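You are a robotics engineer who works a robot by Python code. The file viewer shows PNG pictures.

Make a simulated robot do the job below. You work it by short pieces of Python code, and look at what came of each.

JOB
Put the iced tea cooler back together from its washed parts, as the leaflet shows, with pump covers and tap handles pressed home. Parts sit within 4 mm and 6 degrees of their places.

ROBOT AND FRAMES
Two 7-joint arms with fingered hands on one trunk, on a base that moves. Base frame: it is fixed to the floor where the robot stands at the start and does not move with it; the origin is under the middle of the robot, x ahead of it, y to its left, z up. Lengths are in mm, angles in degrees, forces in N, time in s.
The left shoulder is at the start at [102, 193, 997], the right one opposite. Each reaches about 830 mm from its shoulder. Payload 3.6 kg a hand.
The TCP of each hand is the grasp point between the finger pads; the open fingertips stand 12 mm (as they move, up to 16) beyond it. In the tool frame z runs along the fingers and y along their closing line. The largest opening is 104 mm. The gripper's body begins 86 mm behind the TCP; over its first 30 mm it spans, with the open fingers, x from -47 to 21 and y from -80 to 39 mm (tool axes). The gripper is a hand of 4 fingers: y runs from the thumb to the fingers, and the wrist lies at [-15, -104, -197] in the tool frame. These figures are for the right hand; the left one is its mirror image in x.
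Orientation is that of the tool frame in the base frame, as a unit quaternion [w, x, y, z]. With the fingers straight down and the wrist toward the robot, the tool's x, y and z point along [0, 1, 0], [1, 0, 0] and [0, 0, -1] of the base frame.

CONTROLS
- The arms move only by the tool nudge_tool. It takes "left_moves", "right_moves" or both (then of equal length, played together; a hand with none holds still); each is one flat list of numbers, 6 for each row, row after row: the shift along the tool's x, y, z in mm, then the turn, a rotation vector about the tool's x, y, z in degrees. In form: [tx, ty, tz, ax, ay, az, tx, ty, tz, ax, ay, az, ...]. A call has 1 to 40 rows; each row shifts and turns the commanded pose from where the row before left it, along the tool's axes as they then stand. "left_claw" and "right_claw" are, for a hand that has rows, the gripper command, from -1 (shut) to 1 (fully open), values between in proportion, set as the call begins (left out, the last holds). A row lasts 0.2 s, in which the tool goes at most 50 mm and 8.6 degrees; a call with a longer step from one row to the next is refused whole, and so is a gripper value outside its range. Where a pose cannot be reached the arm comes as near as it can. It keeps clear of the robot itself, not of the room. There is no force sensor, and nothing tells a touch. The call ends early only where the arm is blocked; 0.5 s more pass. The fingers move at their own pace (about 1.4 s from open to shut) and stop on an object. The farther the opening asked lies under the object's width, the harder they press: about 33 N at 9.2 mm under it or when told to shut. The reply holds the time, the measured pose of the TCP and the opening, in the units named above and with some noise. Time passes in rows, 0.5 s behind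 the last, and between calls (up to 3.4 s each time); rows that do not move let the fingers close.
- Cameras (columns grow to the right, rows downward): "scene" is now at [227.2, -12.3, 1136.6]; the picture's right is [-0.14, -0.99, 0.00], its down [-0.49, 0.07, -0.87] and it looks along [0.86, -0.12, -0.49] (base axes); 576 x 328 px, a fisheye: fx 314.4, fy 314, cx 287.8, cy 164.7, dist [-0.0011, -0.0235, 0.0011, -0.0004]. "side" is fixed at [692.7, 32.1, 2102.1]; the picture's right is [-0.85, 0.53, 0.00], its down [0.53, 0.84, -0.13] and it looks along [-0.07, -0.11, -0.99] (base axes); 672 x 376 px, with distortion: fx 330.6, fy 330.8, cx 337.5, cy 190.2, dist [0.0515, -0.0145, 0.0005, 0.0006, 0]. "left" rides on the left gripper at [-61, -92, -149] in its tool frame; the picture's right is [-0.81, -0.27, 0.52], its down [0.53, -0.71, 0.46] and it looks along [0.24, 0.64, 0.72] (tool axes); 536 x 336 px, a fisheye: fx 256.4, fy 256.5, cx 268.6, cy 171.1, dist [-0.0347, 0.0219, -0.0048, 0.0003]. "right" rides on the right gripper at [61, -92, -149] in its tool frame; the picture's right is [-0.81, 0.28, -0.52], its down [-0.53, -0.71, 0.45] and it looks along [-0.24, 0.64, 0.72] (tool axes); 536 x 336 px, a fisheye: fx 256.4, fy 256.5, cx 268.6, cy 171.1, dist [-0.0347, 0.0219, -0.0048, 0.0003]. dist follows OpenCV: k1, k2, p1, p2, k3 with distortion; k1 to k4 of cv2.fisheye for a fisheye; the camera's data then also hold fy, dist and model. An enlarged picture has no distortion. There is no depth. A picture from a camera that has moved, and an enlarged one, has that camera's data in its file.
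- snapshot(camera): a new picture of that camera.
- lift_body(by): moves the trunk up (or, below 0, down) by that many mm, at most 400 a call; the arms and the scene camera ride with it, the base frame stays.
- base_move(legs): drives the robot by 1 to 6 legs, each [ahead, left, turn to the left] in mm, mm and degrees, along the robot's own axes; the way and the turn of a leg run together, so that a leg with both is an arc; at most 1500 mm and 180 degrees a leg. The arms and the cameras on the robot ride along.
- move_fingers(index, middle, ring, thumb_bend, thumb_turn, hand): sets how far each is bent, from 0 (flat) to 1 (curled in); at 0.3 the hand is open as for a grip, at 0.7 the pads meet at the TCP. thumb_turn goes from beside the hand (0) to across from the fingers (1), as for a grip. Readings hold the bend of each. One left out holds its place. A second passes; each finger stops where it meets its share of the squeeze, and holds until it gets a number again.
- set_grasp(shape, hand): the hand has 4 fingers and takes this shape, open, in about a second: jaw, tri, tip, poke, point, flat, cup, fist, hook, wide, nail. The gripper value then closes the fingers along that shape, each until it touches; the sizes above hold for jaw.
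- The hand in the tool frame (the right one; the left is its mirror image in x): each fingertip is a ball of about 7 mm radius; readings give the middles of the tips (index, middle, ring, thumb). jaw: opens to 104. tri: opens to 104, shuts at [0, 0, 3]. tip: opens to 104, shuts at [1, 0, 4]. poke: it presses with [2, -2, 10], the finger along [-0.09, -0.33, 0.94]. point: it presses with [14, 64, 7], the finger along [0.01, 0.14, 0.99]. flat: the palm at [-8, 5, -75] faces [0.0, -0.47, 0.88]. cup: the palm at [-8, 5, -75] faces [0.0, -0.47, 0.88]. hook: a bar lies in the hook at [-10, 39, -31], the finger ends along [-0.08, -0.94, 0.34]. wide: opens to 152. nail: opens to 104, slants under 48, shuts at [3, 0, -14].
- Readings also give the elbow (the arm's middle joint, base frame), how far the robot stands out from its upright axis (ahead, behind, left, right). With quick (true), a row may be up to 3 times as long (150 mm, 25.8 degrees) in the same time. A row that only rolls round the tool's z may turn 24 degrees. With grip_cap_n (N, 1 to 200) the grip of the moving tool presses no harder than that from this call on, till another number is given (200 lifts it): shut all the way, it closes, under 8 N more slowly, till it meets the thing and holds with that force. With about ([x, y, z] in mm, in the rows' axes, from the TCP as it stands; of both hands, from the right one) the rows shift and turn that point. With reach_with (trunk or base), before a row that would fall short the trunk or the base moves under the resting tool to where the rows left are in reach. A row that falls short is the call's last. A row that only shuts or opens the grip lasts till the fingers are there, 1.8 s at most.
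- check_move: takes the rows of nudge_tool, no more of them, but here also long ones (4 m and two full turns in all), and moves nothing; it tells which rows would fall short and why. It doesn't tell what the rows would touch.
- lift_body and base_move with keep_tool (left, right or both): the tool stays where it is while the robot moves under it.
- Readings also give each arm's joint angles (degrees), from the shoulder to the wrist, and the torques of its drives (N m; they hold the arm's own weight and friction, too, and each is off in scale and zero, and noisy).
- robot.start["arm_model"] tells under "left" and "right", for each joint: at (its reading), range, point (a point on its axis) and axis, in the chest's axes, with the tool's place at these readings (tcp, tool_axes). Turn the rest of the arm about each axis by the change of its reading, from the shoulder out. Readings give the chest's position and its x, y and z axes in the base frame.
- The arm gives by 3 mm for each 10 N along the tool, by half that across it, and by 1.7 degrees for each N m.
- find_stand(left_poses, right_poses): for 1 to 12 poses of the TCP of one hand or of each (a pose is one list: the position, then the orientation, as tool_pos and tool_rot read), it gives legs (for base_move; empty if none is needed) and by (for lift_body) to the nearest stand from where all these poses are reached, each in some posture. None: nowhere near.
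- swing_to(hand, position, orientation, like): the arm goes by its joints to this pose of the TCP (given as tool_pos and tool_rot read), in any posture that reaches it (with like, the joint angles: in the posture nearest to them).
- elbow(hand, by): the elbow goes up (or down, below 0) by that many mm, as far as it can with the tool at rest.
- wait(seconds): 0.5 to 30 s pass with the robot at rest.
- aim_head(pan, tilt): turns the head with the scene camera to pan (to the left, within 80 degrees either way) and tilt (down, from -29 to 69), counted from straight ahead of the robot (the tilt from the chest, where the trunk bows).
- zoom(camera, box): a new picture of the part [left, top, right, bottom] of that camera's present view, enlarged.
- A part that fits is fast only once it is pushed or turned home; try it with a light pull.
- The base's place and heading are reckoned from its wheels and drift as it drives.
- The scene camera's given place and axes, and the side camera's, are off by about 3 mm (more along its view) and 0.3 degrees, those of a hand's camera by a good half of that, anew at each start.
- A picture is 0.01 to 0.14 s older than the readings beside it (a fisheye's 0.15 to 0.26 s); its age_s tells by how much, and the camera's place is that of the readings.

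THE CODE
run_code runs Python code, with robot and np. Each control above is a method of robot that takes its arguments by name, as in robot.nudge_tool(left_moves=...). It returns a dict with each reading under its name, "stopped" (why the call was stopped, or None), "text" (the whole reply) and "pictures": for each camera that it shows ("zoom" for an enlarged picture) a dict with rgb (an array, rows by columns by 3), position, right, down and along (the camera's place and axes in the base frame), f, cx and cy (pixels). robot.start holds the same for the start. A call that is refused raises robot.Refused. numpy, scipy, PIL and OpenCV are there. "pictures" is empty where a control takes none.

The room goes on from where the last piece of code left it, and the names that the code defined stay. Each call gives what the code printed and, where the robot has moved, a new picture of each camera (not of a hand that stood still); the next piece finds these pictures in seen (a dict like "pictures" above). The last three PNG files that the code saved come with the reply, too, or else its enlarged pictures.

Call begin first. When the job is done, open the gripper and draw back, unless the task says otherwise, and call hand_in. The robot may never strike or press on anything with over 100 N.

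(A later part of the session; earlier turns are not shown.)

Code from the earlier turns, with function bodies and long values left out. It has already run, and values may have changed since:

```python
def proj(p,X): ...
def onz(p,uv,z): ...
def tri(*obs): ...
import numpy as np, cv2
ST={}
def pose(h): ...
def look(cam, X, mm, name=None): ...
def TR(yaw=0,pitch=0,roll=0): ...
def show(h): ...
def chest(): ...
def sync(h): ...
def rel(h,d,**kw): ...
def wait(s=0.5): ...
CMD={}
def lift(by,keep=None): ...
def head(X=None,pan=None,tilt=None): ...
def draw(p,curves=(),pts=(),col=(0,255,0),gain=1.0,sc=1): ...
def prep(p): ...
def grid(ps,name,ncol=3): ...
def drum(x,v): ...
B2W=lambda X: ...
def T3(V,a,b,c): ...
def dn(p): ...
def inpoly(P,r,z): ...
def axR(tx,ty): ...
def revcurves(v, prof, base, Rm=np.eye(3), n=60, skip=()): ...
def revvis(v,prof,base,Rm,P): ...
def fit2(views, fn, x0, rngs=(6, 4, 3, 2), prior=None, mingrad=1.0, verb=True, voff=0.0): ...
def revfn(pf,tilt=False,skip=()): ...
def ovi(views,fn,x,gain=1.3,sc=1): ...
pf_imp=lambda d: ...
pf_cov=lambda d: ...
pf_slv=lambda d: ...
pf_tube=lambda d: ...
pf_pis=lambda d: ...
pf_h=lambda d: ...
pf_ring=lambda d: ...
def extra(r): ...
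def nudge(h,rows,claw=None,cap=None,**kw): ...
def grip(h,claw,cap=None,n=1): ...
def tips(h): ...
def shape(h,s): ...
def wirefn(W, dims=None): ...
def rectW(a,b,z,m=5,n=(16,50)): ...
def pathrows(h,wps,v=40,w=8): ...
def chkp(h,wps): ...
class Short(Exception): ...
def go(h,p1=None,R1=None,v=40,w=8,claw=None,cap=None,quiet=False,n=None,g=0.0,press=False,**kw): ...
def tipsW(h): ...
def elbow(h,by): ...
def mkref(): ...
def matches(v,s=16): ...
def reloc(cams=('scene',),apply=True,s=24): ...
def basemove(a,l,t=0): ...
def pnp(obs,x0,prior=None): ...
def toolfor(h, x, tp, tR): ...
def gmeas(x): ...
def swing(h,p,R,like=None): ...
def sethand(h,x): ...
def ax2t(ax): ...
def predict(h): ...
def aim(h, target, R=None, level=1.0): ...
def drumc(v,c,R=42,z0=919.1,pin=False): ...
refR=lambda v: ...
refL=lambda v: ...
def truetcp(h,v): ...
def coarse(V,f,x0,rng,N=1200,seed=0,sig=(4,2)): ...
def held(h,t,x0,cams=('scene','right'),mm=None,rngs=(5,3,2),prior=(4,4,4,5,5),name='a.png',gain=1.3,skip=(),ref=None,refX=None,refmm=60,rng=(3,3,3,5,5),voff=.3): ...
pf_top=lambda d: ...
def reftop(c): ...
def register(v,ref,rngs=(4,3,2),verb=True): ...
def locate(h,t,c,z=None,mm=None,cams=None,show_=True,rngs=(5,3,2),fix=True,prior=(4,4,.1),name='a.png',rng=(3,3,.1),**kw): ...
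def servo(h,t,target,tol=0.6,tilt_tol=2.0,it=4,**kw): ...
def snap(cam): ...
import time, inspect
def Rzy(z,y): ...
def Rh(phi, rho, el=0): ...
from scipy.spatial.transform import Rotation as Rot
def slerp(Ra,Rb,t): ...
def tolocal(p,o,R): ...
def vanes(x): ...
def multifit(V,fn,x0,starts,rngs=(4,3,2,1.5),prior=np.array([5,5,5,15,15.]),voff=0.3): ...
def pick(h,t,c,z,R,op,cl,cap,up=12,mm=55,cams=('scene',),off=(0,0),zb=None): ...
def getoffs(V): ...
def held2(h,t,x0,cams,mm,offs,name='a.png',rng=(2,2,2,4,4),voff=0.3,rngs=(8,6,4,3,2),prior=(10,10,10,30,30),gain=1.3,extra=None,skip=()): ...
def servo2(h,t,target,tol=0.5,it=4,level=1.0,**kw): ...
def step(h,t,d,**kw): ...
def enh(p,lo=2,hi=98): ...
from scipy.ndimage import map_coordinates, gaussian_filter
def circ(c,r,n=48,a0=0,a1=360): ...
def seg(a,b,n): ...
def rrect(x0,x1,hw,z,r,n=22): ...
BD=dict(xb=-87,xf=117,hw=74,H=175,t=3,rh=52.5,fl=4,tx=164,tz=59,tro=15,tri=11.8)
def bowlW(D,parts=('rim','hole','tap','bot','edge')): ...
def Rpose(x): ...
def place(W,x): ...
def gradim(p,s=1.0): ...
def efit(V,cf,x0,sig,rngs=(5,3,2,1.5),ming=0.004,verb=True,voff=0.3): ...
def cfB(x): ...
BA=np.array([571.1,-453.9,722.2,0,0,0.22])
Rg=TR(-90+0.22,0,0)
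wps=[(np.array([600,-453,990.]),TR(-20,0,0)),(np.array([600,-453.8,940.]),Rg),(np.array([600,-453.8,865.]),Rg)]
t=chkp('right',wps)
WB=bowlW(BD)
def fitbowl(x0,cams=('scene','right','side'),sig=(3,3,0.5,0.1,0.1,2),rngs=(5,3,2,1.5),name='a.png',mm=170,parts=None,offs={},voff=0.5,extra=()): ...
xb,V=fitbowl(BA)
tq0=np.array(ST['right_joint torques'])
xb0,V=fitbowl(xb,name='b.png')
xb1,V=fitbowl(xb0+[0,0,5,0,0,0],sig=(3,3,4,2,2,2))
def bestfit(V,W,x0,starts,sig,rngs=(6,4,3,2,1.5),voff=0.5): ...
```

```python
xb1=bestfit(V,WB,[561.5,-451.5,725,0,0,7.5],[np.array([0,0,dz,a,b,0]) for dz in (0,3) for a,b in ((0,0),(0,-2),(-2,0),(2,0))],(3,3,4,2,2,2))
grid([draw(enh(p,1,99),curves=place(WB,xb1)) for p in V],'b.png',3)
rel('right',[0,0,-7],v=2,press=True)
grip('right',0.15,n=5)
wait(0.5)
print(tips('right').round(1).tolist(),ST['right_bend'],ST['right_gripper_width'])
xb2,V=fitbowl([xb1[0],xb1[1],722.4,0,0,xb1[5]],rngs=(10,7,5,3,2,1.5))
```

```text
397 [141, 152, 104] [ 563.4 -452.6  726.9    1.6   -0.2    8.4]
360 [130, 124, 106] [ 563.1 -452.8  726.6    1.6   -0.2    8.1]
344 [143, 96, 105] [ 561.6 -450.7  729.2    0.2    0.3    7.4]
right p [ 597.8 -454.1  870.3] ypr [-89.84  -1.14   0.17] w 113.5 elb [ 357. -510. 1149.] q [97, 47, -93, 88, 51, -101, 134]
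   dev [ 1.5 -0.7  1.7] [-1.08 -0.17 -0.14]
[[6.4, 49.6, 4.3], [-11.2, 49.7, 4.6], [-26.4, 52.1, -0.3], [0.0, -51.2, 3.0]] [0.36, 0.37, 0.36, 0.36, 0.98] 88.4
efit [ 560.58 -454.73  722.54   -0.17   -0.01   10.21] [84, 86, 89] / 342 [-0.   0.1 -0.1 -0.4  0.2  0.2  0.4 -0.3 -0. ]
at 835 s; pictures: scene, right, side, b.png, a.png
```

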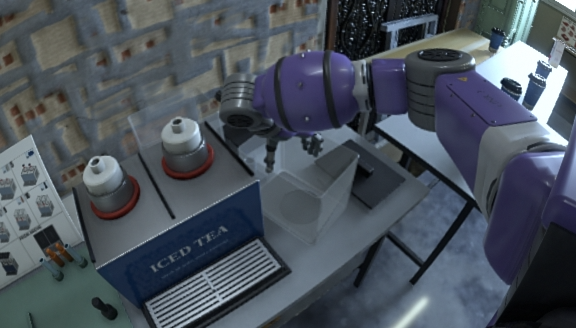

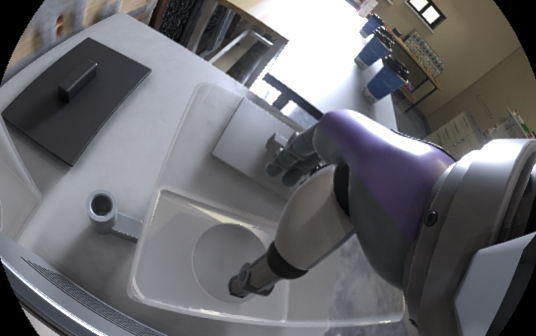

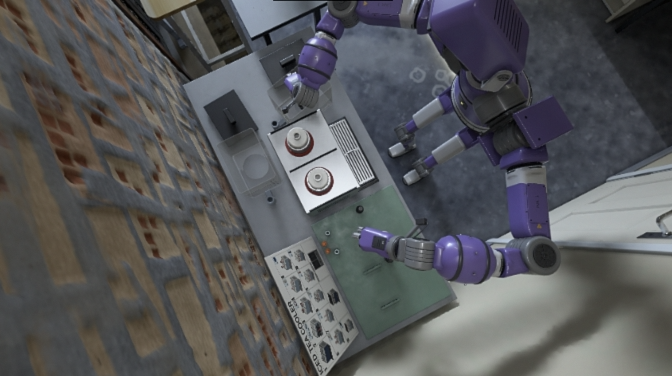

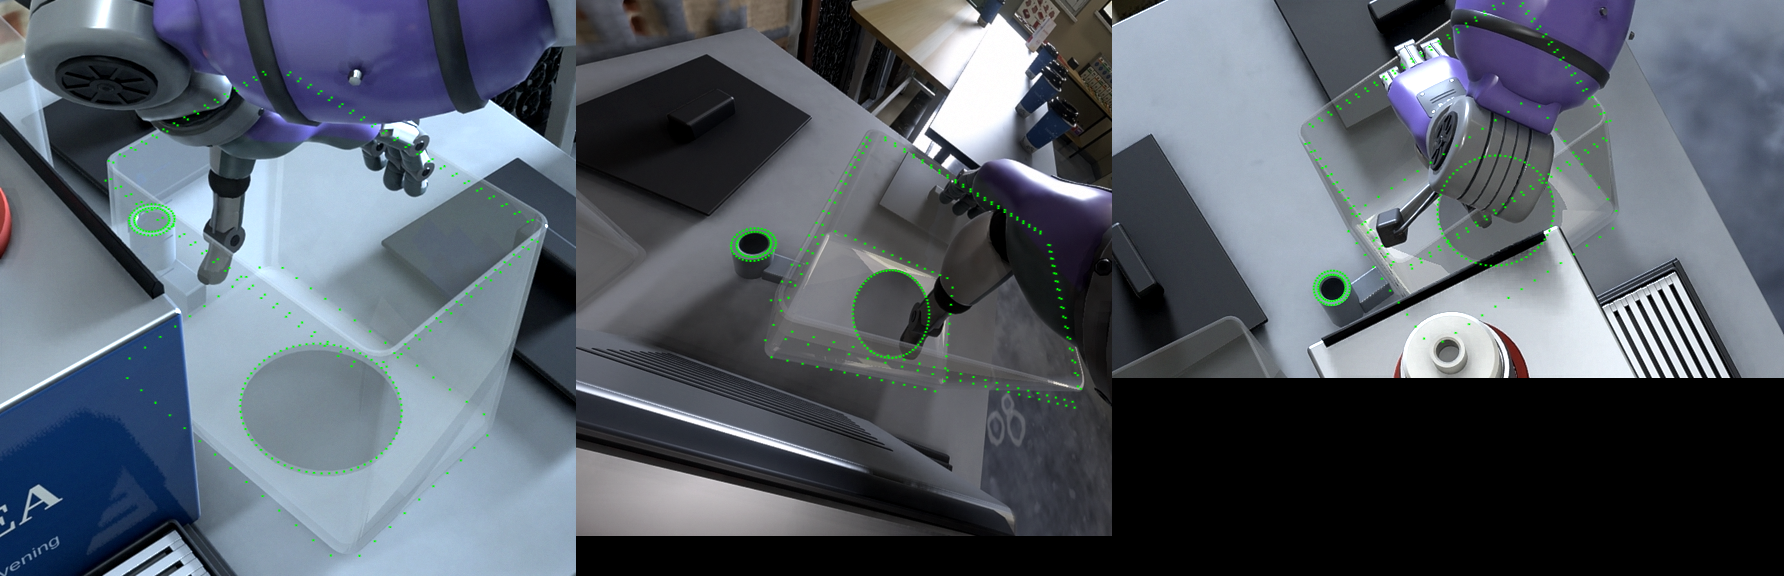

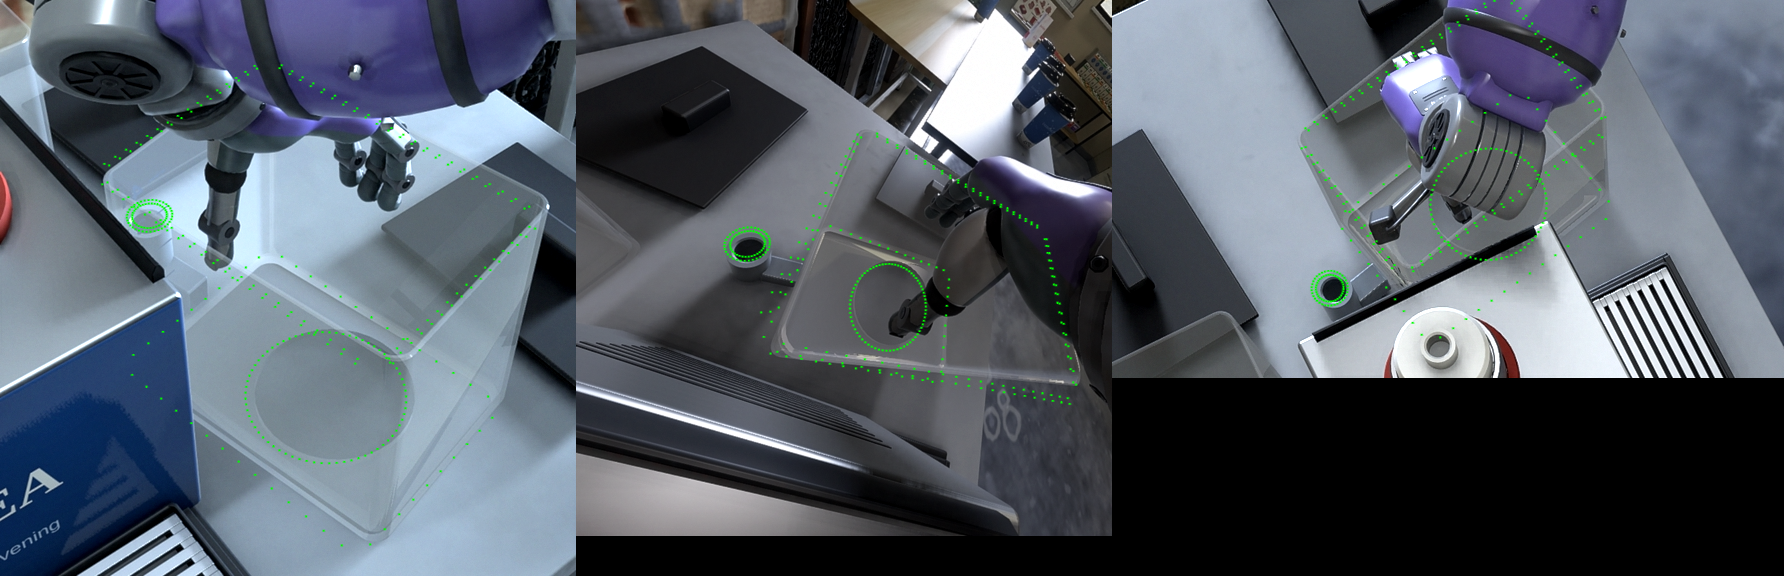

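```python
t1=onz(V[0],(149,219),781.4); t2=onz(V[2],(1333-1112,289),781.4); h1=onz(V[0],(333,395),726.4)
print(t1,t2,h1)
yaw=np.degrees(np.arctan2(*( (t1+t2)/2-h1)[1::-1]))
print(yaw)
xb2=bestfit(V,WB,[h1[0],h1[1],722.4,0,0,yaw],[np.array([0,0,0,0,0,a]) for a in (-2,0,2,4)],(3,3,0.5,0.1,0.1,2))
grid([draw(enh(p,1,99),curves=place(WB,xb2)) for p in V],'a.png',3)
print(place([np.array([[120,74,0],[-90,74,0],[120,-74,0],[-90,-74,0.]])],xb2)[0].round(1))
```

```text
[ 718.86 -423.46  781.4 ] [ 719.52 -422.96  781.4 ] [ 556.95 -458.38  726.4 ]
12.232104126013935
521 [205, 185, 131] [ 558.6 -461.   723.6   -0.1    0.    14. ]
517 [209, 191, 117] [ 558.4 -460.9  723.6   -0.     0.1   14. ]
377 [154, 136, 87] [ 558.7 -461.6  722.2   -0.3   -0.    12.3]
[[ 657.1 -360.1  723.4]
 [ 453.3 -411.   723.6]
 [ 692.9 -503.7  723.5]
 [ 489.2 -554.6  723.7]]
at 835 s; pictures: a.png
```

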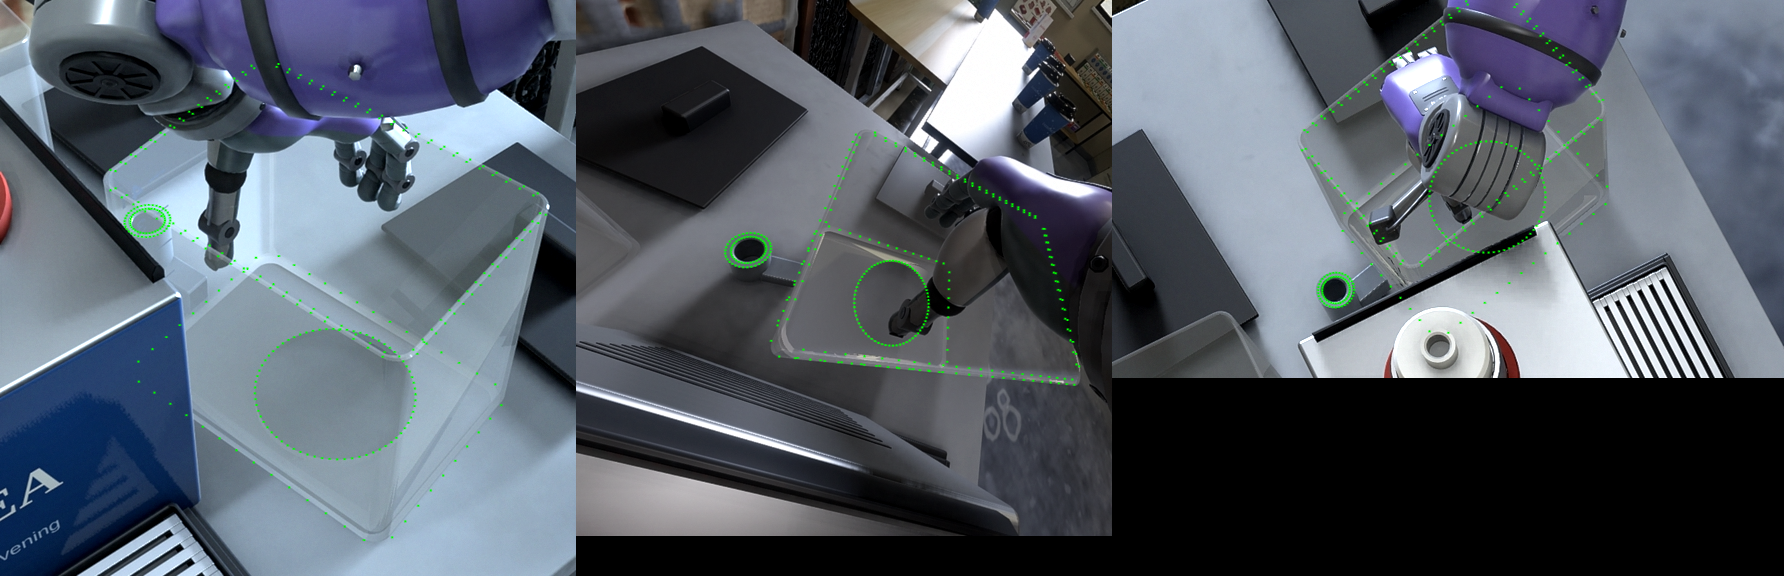

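```python
BA=xb2.copy()
grip('right',0.0,n=2)
rel('right',[0,0,70],v=15,quiet=True)
go('right',[560,-470,1020],TR(-20,0,0),quiet=True)
go('right',[520,-400,1120],TR(50,0,0),quiet=True)
head(np.array([520,-400,1150.]))
def profile(h,mm=75):
    wait(0.5)
    pr,Rr=pose(h)
    p=look('scene',pr+Rr@np.array([0,0,-40.]),mm)
    cv=[pr+np.array([[0,y,z] for z in np.arange(-100,21,2)])@Rr.T for y in (-40,-20,0,20,40)]+[pr+np.array([[0,y,z] for y in np.arange(-60,61,2)])@Rr.T for z in (0,-20,-40,-60,-80)]
    print('view dir in tool',(Rr.T@np.array(p['along'])).round(2))
    return draw(p,curves=cv,gain=1.5)
ims=[]
for s in ('tri','jaw'):
    shape('right',s); grip('right',-0.94,n=8,cap=14)
    print(tips('right').round(1).tolist(), ST['right_gripper_width'], ST['right_bend'])
    ims.append(profile('right'))
grip('right',-0.4,n=4); ims.append(profile('right'))
grid(ims,'a.png',3)
```

```text
[[8.5, 8.3, 4.6], [-9.1, 9.3, 3.6], [-25.6, -7.5, -55.1], [-0.4, -10.1, 3.1]] 3.0 [0.68, 0.69, 0.95, 0.68, 1.0]
view dir in tool [-0.9   0.03  0.44]
[[6.1, 8.8, 3.4], [-10.0, 8.3, 5.0], [-27.1, 10.3, -0.3], [-0.3, -8.7, 3.2]] 4.0 [0.69, 0.69, 0.68, 0.68, 1.0]
view dir in tool [-0.9   0.03  0.44]
view dir in tool [-0.9   0.03  0.44]
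at 860 s; pictures: scene, right, side, a.png
```

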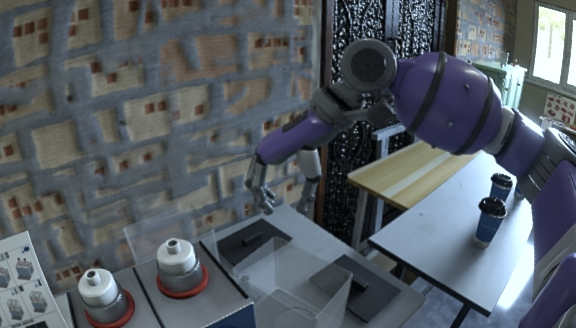

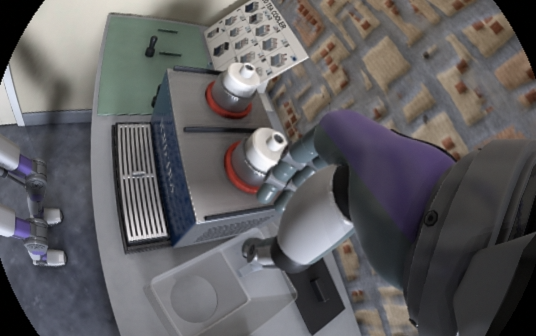

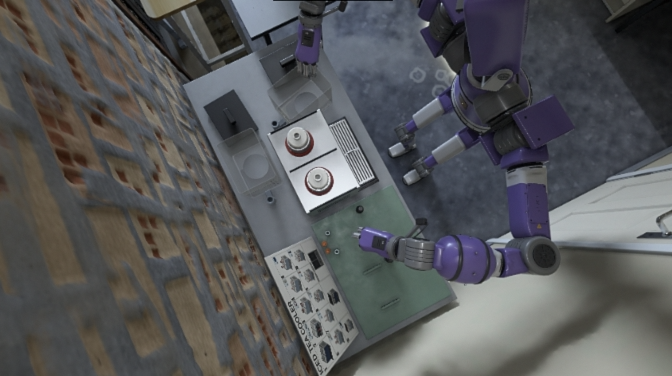

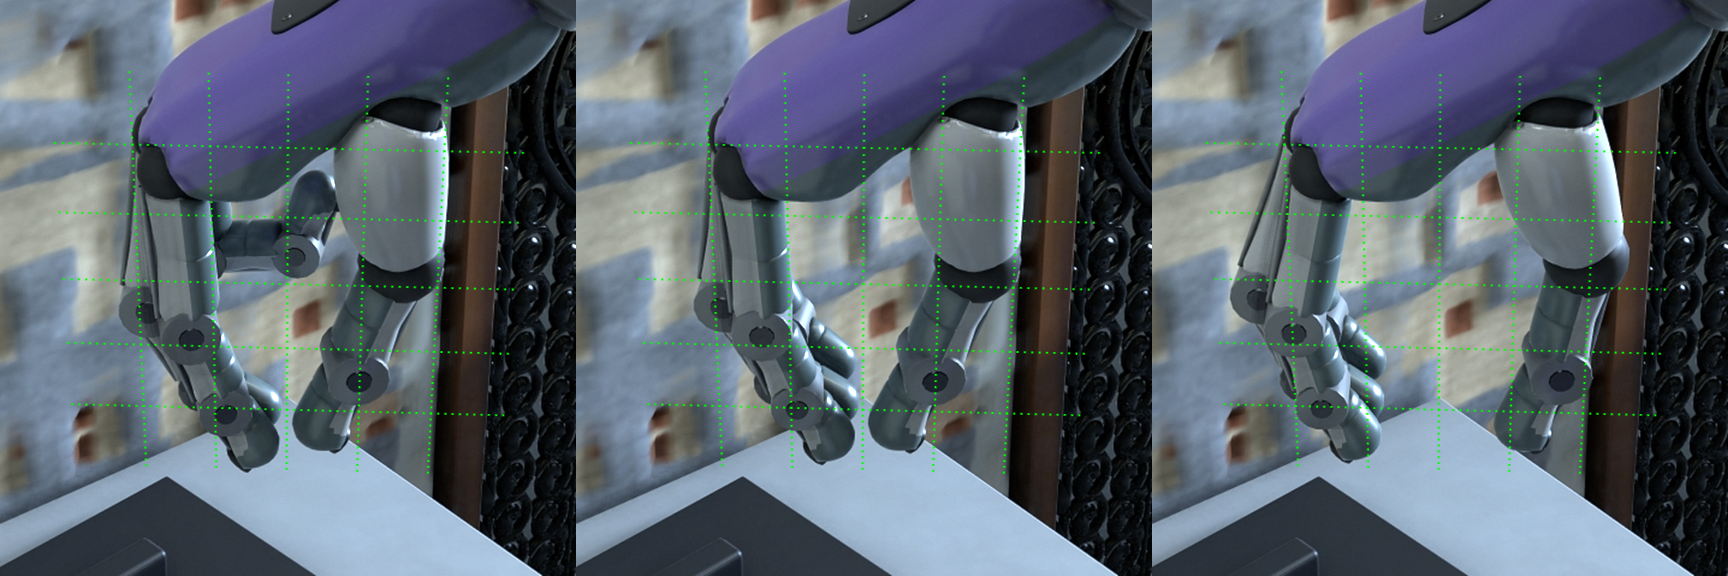

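```python
def bowlgrip(B,side,xg=29,depth=62,pitch=11):
    # side=-1: wall at y_b=-72.5 ; thumb inside, fingers outside
    R=Rpose(B); p=np.array(B[:3])+R@np.array([xg,side*72.5,176-depth])
    return p,TR(B[5]+90*side,pitch,0)
BA[2]=722.4; BA[3:5]=0
pg,Rg=bowlgrip(BA,-1)
print(pg)
wps=[(np.array([570,-500,1000.]),TR(-20,8,0)),(pg+[0,0,100],Rg),(pg,Rg)]
t=chkp('right',wps); print(t)
if 'every row' in t:
    for p,R in wps[:2]: go('right',p,R,g=0.5,claw=-0.3)
    head(np.array([590,-490,830.])); wait(0.5)
    BA,V=fitbowl(BA)
```

```text
[ 604.28 -524.32  836.4 ]
every row is in reach
right p [ 571.2 -501.   999.1] ypr [-20.18   8.02   0.15] w 36.2 elb [ 228. -602. 1208.] q [104, 78, -81, 106, 65, -72, 53]
   dev [ 1.2 -1.  -0.9] [ 0.15 -0.03 -0.2 ]
right p [ 606.3 -523.5  937. ] ypr [-76.29  10.83  -0.17] w 36.2 elb [ 304. -562. 1184.] q [101, 62, -85, 87, 59, -90, 104]
   dev [2.  0.8 0.6] [-0.21  0.12 -0.28]
efit [ 558.85 -461.57  723.07   -0.11   -0.     13.96] [205, 180, 187] / 342 [ 0.4  0.7 -0.  -0.3  0.   0.1 -0.1 -0.7  0.1]
at 866 s; pictures: scene, right, side, a.png
```

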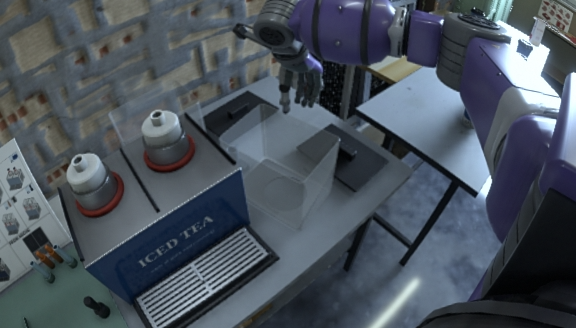

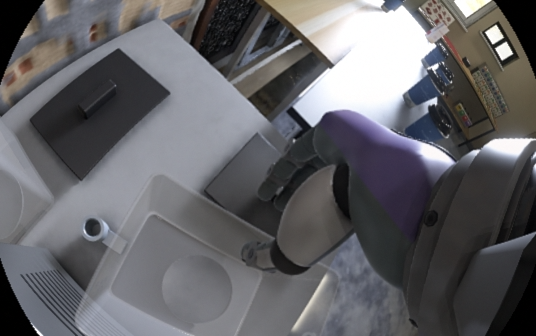

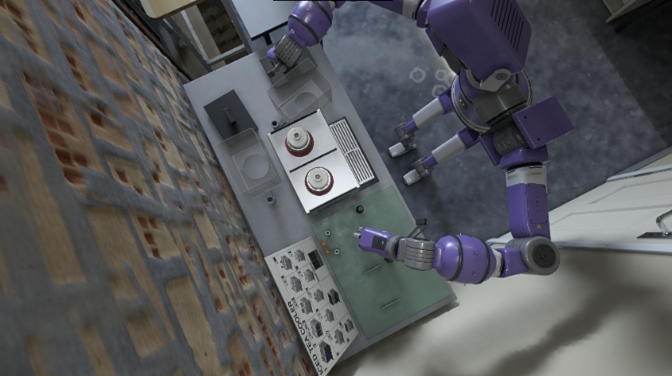

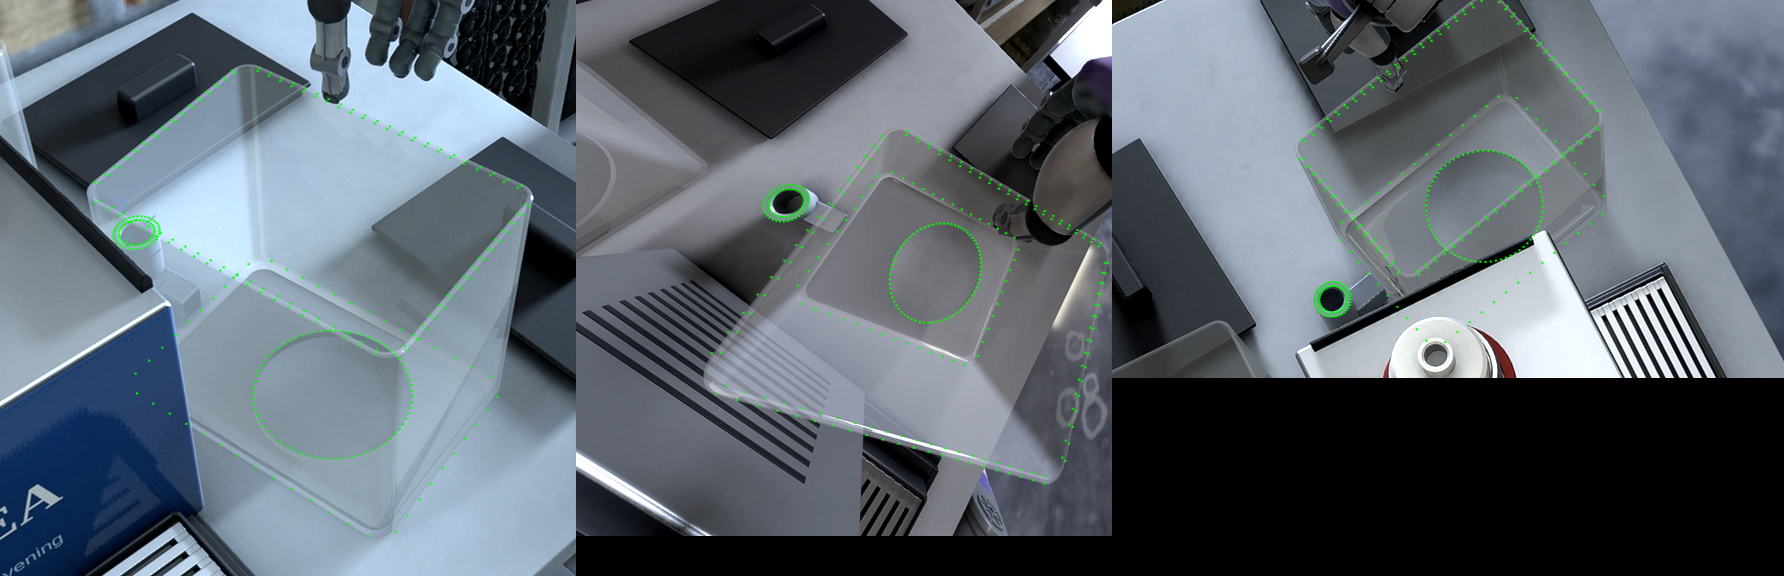

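```python
BA[2]=722.4; BA[3:5]=0
pg,Rg=bowlgrip(BA,-1)
go('right',pg+[0,0,25],Rg,v=12,g=0.5)
go('right',pg,Rg,v=6,press=True)
grip('right',-0.75,cap=16,n=4)
grip('right',-1,cap=16,n=6)
wait(0.5)
print(tips('right').round(1).tolist(), ST['right_gripper_width'], ST['right_bend'])
tq0=np.array(ST['right_joint torques'])
xb,V=fitbowl(BA,sig=(4,4,1,1,1,4),rngs=(8,5,3,2,1.5))
p1=look('scene',pg+[0,0,30],70); p2=look('right',pg+[0,0,20],70)
grid([enh(p1),enh(p2)],'b.png',2)
```

```text
right p [ 605.  -525.1  859.8] ypr [-76.18  10.71  -0.17] w 36.2 elb [ 311. -554. 1156.] q [94, 58, -88, 82, 56, -80, 106]
   dev [ 0.5 -0.2 -1.6] [-0.32  0.09 -0.11]
right p [ 605.3 -525.   837.2] ypr [-76.03  11.15   0.11] w 36.2 elb [ 314. -548. 1153.] q [92, 57, -90, 80, 56, -76, 108]
   dev [ 0.9 -0.   0.8] [ 0.17 -0.07 -0.02]
[[6.3, 7.0, 4.0], [-11.2, 6.7, 2.6], [-28.3, 5.5, 0.6], [-1.0, -6.5, 2.4]] 1.6 [0.7, 0.7, 0.7, 0.7, 1.0]
efit [ 558.45 -460.32  723.34   -0.09    0.02   13.77] [211, 159, 186] / 342 [ 0.7  0.9 -0.3 -0.6 -0.4  0.2 -0.  -0.5  0.1]
at 875 s; pictures: scene, right, side, a.png, b.png
```

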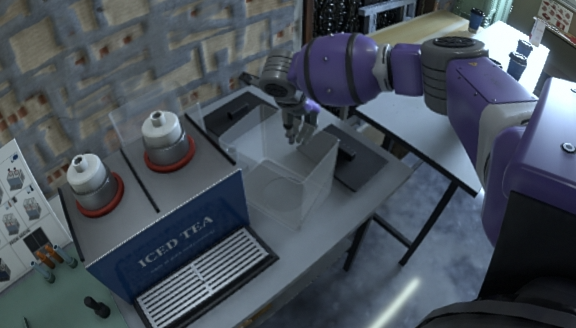

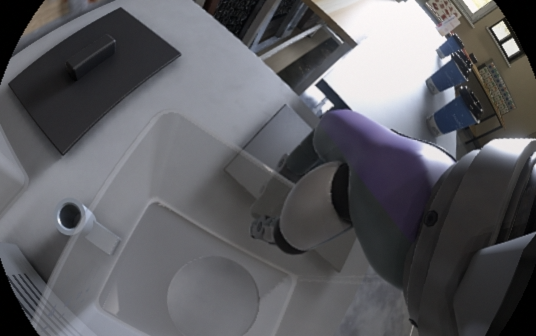

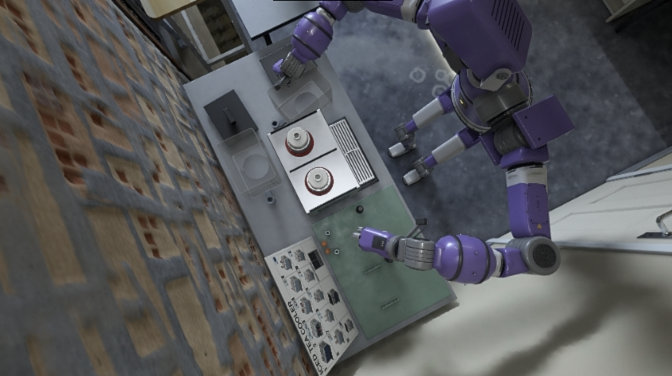

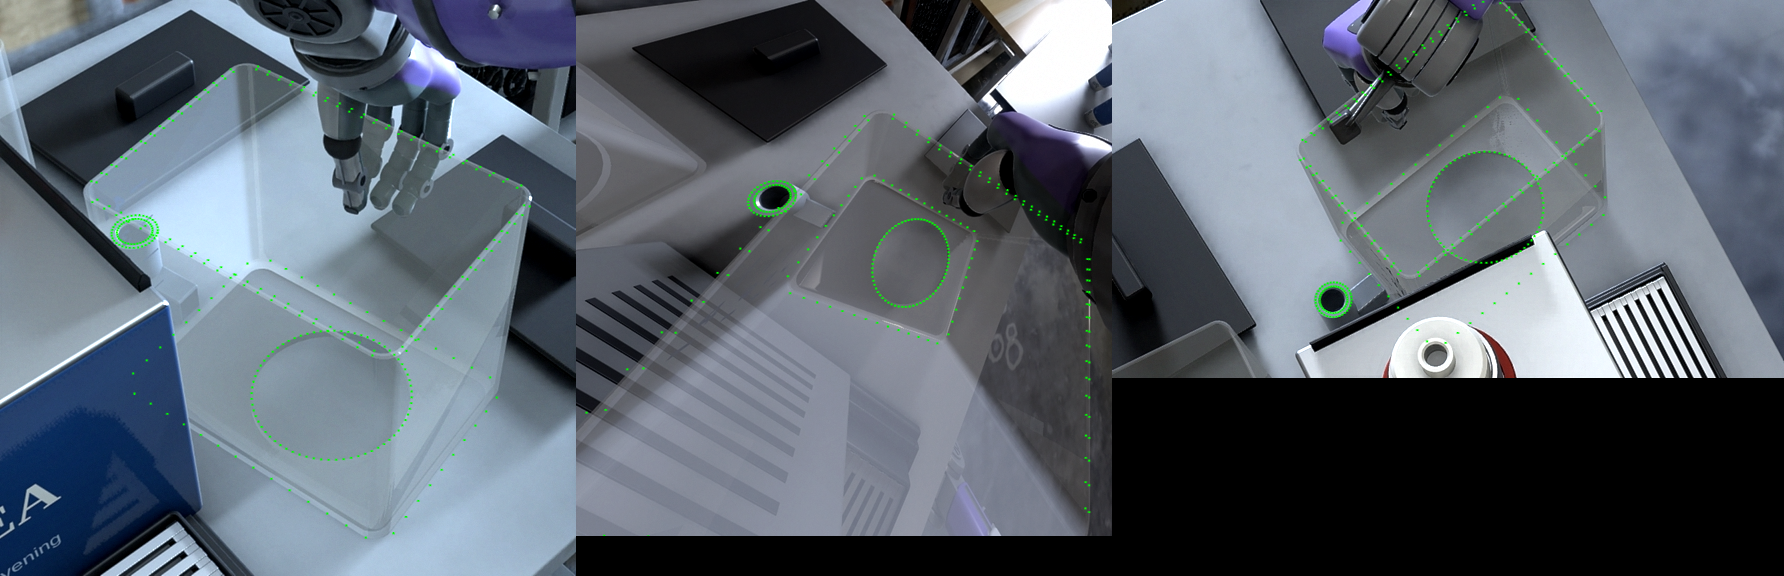

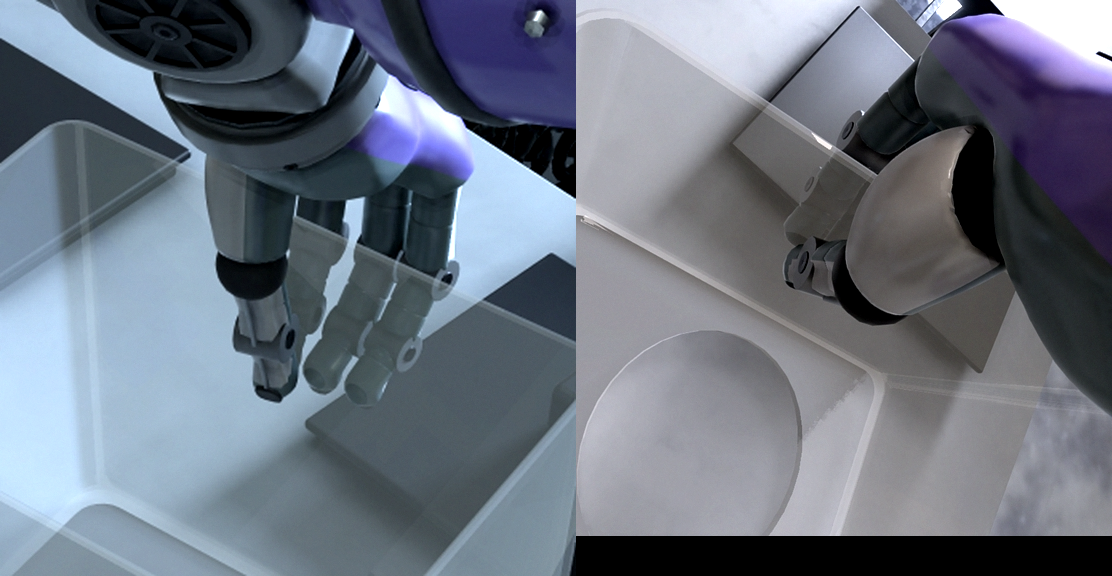

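```python
def Tof(x): 
    T=np.eye(4); T[:3,:3]=Rpose(x); T[:3,3]=x[:3]; return T
def xof(T):
    R=T[:3,:3]; z=R[:,2]; ax=np.cross([0,0,1.],z); s=np.linalg.norm(ax)
    rv=ax/s*np.arcsin(min(1,s)) if s>1e-9 else np.zeros(3)
    Rz_=Rot.from_rotvec(rv).as_matrix().T@R
    return np.r_[T[:3,3],np.degrees(rv[:2]),np.degrees(np.arctan2(Rz_[1,0],Rz_[0,0]))]
def Ttool(h):
    T=np.eye(4); T[:3,3],T[:3,:3]=CMD[h][0],CMD[h][1]; return T
def rotT(axis,deg,about):
    T=np.eye(4); R=Rot.from_rotvec(np.radians(deg)*np.array(axis,float)).as_matrix(); T[:3,:3]=R; T[:3,3]=np.array(about)-R@np.array(about); return T
def trackbowl(h,G,cams=('scene','right','side'),sags=(0,2,4),pit=(0,),name='a.png',mm=170,offs={},sig=(4,4,4,2,2,2),W=None,rngs=(6,4,3,2,1.5),voff=0.5):
    W=WB if W is None else W
    T0=Ttool(h)@G; x0=xof(T0); c=T0[:3,:3]@np.array([30,0,88.])+x0[:3]
    V=[]
    for cn in cams:
        p=dict(look(cn,c,mm)); p['position']=np.array(p['position'])+offs.get(cn,0); V.append(p)
    P,R=CMD[h]; out=[]
    inward=T0[:3,3]-P; ax=T0[:3,0]*np.sign(np.cross(T0[:3,0],inward)[2]*-1)
    for s in sags:
        for q in pit:
            xs=xof(rotT(T0[:3,1],q,P)@rotT(ax,s,P)@T0)
            x=efit(V,lambda x:place(W,x),xs,sig,rngs=rngs,verb=False,voff=voff); out.append((sum(efit.cnt),efit.cnt,x,s,q))
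    out.sort(key=lambda r:-r[0])
    for o in out[:2]: print(o[0],o[1],o[2].round(1),o[3:])
    x=out[0][2]
    grid([draw(enh(p,1,99),curves=place(W,x)) for p in V],name,3)
    cs=place([np.array([[120,74,0],[-90,74,0],[120,-74,0],[-90,-74,0.]])],x)[0]
    print(' corner z',cs[:,2].round(1),'pred',x0.round(1),'w',ST[h+'_gripper_width'])
    return x,np.linalg.inv(Ttool(h))@Tof(x),V
G=np.linalg.inv(Ttool('right'))@Tof(xb)
rel('right',[0,0,7],v=2,press=True); wait(0.5)
x,G,V=trackbowl('right',G,sags=(0,1.3,2.6),name='b.png')
print(np.array(ST['right_joint torques'])-tq0)
rel('right',[0,0,8],v=2,press=True); wait(0.5)
x,G,V=trackbowl('right',G,sags=(0,1.5,3))
print(np.array(ST['right_joint torques'])-tq0, tips('right').round(1).tolist())
```

```text
right p [ 605.3 -524.5  842.8] ypr [-75.92  11.04   0.11] w 1.6 elb [ 316. -551. 1156.] q [93, 58, -90, 80, 56, -77, 107]
   dev [ 0.8  0.4 -0.6] [ 0.06 -0.1   0.1 ]
561 [233, 150, 178] [ 561.1 -463.2  726.9   -2.6   -0.5   12.6] (2.6, 0)
548 [214, 153, 181] [ 561.  -463.2  727.    -2.6   -0.5   12.7] (1.3, 0)
 corner z [723.3 723.5 730.2 730.4] pred [ 558.4 -460.3  730.3   -0.1    0.    13.8] w 0.9
[ 1.07  0.57  0.75 -0.61 -0.33 -0.35 -0.06]
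right p [ 604.8 -526.1  850.1] ypr [-76.05  10.82  -0.03] w 0.8 elb [ 309. -552. 1155.] q [93, 58, -90, 81, 56, -79, 107]
   dev [ 0.3 -1.2 -1.3] [-0.18 -0.01 -0.  ]
325 [105, 96, 124] [ 567.1 -467.9  730.8   -5.1   -2.4   12.2] (3, 0)
277 [103, 88, 86] [ 565.  -466.5  732.7   -4.5   -1.4   12.5] (1.5, 0)
 corner z [726.4 721.7 740.4 735.8] pred [ 561.1 -463.2  734.9   -2.6   -0.5   12.6] w 0.8
[ 1.92  0.07  1.58 -0.05 -0.05 -0.22 -0.07] [[5.2, 7.8, 3.6], [-11.2, 6.7, 2.6], [-28.1, 5.1, -0.3], [0.5, -6.4, 1.8]]
at 878 s; pictures: scene, right, side, b.png, a.png
```

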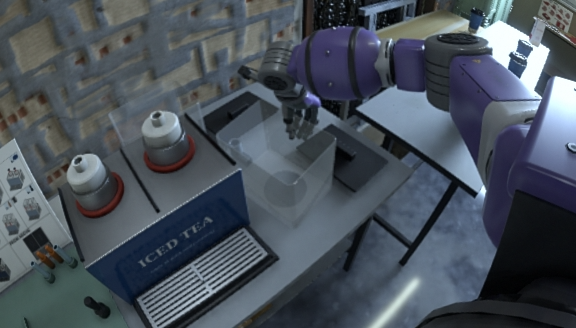

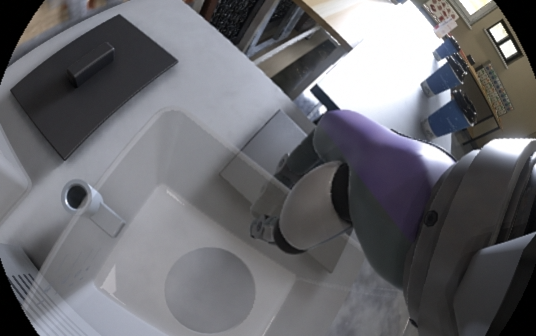

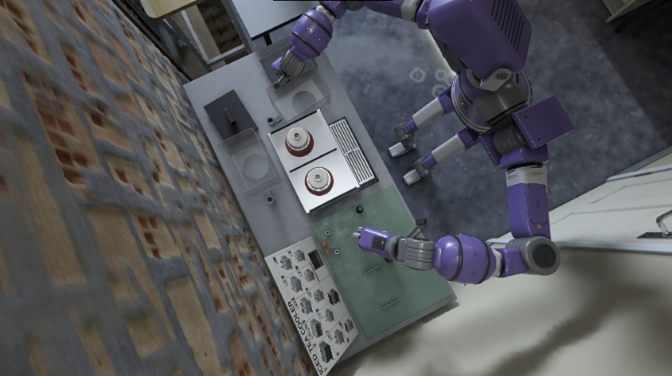

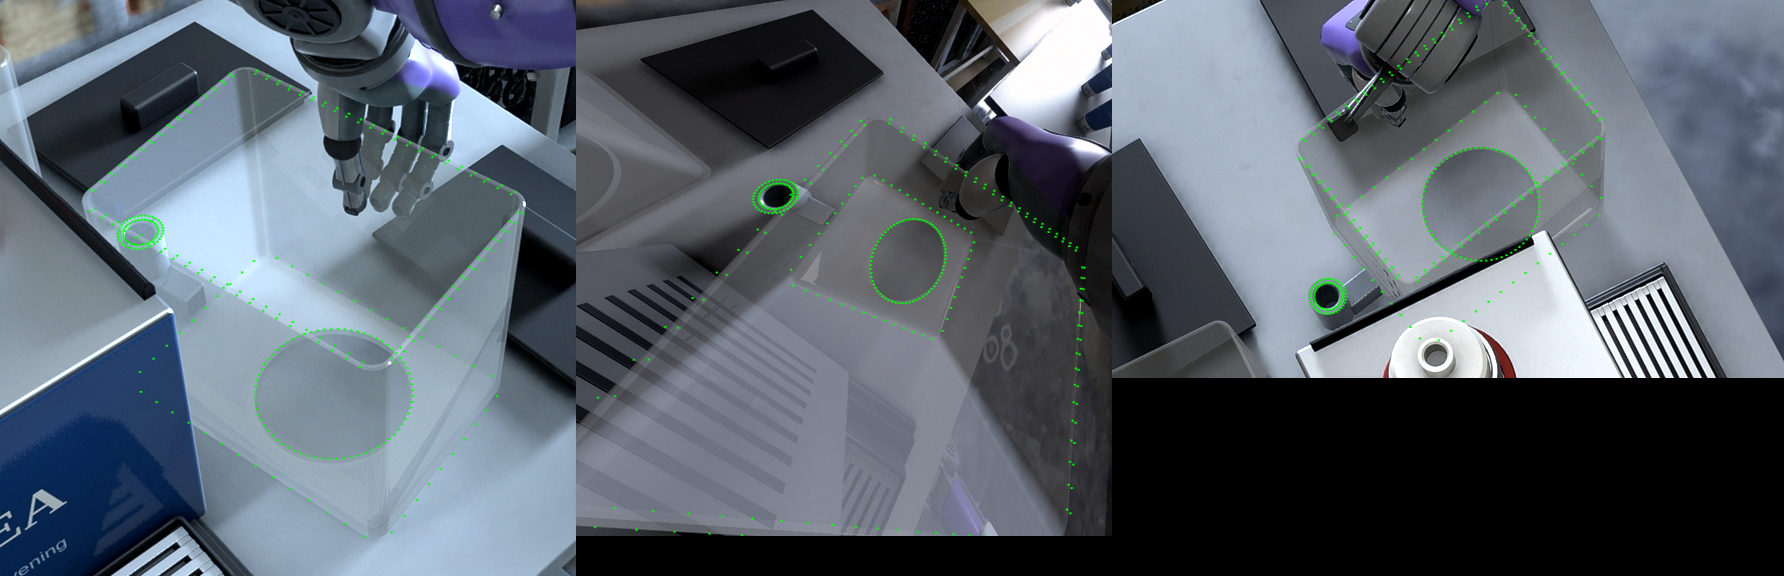

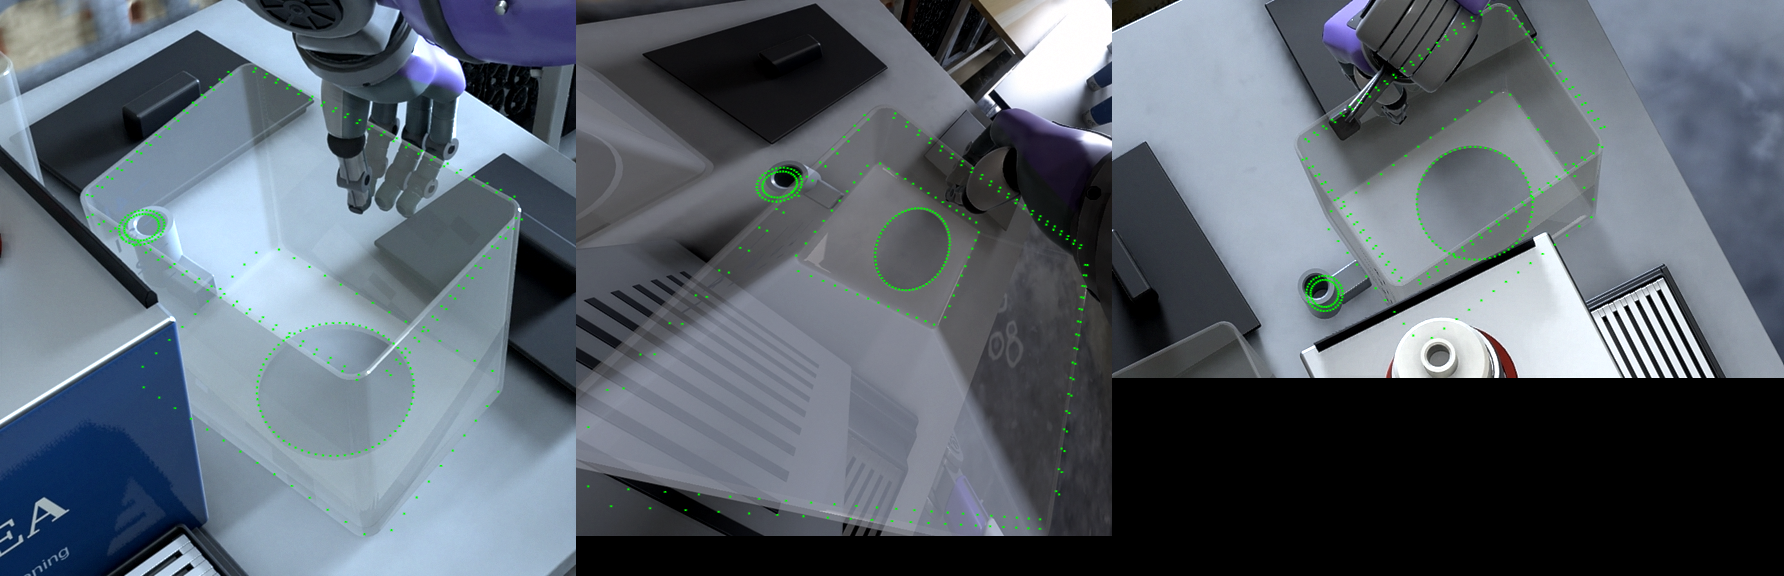

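```python
def csearch(V,W,T0,P,sg,N=250,its=5,seed=0,sm=(4,3,2.5,2,1.5)):
    rs=np.random.RandomState(seed)
    Wp=np.vstack(W); Wt=np.vstack([np.gradient(w,axis=0) for w in W]); Wt/=np.linalg.norm(Wt,axis=1,keepdims=True)
    G=[]
    for p in V:
        a=np.log(p['rgb'].astype(float).mean(2)+12)
        gx=gaussian_filter(a,1,order=(0,1)); gy=gaussian_filter(a,1,order=(1,0))
        m=np.hypot(gx,gy)+1e-9; w=np.minimum(m/0.012,1)
        c2=(gx*gx-gy*gy)/m**2*w; s2=2*gx*gy/m**2*w
        G.append({s:(gaussian_filter(c2,s),gaussian_filter(s2,s)) for s in set(sm)})
    A=T0[:3,:3]
    def Tz(z):
        T=np.eye(4); R=Rot.from_rotvec(A@np.radians(z[3:])).as_matrix(); T[:3,:3]=R; T[:3,3]=P-R@P+z[:3]; return T@T0
    def score(z,s):
        T=Tz(z); X=Wp@T[:3,:3].T+T[:3,3]; X2=X+Wt@T[:3,:3].T; tot=0
        for p,g in zip(V,G):
            U=np.array(proj(p,X)); D=np.array(proj(p,X2))-U; D/=np.linalg.norm(D,axis=1,keepdims=True)+1e-9
            c=map_coordinates(g[s][0],[U[:,1],U[:,0]],order=1); sn=map_coordinates(g[s][1],[U[:,1],U[:,0]],order=1)
            tot+=(-(c*(D[:,0]**2-D[:,1]**2)+sn*2*D[:,0]*D[:,1])).sum()
        return tot
    Z=rs.randn(N*3,6)*np.array(sg); Z[0]=0
    for k in range(its):
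        sc=np.array([score(z,sm[k]) for z in Z]); o=np.argsort(-sc)[:12]; E=Z[o]
        if k<its-1:
            Z=np.vstack([E,E[rs.randint(0,12,N)]+rs.randn(N,6)*np.array(sg)*0.35*0.6**k])
    return [xof(Tz(z)) for z in E[:3]]
def trackbowl(h,G,cams=('scene','right','side'),sg=(2,2,2,3,2,2),name='a.png',mm=170,offs={},W=None,voff=0.5,keep=None):
    W=WB if W is None else W
    T0=Ttool(h)@G; x0=xof(T0); c=T0[:3,:3]@np.array([30,0,88.])+x0[:3]
    V=[]
    for cn in cams:
        p=dict(look(cn,c,mm)); p['position']=np.array(p['position'])+offs.get(cn,0); V.append(p)
    out=[]
    for xs in csearch(V,W,T0,CMD[h][0],sg):
        x=efit(V,lambda x:place(W,x),xs,(4,4,4,2,2,2),rngs=(4,3,2,1.5),verb=False,voff=voff); out.append((sum(efit.cnt),efit.cnt,x))
    out.sort(key=lambda r:-r[0]); x=out[0][2]
    print(out[0][:2],x.round(1))
    grid([draw(enh(p,1,99),curves=place(W,x)) for p in V],name,3)
    cs=place([np.array([[120,74,0],[-90,74,0],[120,-74,0],[-90,-74,0.]])],x)[0]
    G=np.linalg.inv(Ttool(h))@Tof(x)
    up=G[:3,2]; pin=np.linalg.inv(G)[:3,3]
    print(' corner z',cs[:,2].round(1),'pred',x0.round(1),'w',ST[h+'_gripper_width'],'| wall angle %.1f side %.1f  TCP in bowl'%(np.degrees(np.arctan2(-up[1],-up[2])),np.degrees(np.arcsin(up[0]))),pin.round(1),'yaw in hand %.1f'%np.degrees(np.arctan2(G[1,0],abs(G[0,0]))))
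    return x,G,V
t0=time.time(); x,G,V=trackbowl('right',G,name='b.png'); print(time.time()-t0)
p,R=CMD['right']
go('right',p,TR(-76,16,0),w=1.5,press=True); wait(0.5)
x,G,V=trackbowl('right',G,sg=(2,2,2,4,2,2))
print(np.array(ST['right_joint torques'])-tq0, tips('right').round(1).tolist())
```

```text
(537, [211, 145, 181]) [ 567.  -467.4  731.    -5.2   -1.     8.9]
 corner z [724.5 723.8 738.2 737.5] pred [ 567.1 -467.9  730.8   -5.1   -2.4   12.2] w 0.8 | wall angle 16.3 side 0.3  TCP in bowl [ 28.6 -73.5 114. ] yaw in hand 4.9
13.307100772857666
right p [ 604.4 -524.9  850. ] ypr [-76.04  15.58  -0.27] w 0.8 elb [ 313. -553. 1153.] q [93, 58, -88, 78, 61, -77, 102]
   dev [-0.1  0.1 -1.4] [-0.47  0.15  0.03]
(567, [225, 168, 174]) [ 563.7 -457.8  736.3   -0.7    0.2    9.1]
 corner z [734.7 735.9 736.4 737.7] pred [ 564.4 -457.5  737.1   -0.4    0.2    9. ] w 0.8 | wall angle 16.6 side 0.4  TCP in bowl [ 29.  -74.1 114.4] yaw in hand 4.8
[ 2.18  0.68  1.49  0.26  0.15 -0.1  -0.07] [[5.2, 7.8, 3.6], [-11.2, 6.7, 2.6], [-27.2, 5.0, 0.0], [0.5, -6.4, 1.8]]
at 880 s; pictures: scene, right, side, b.png, a.png
```

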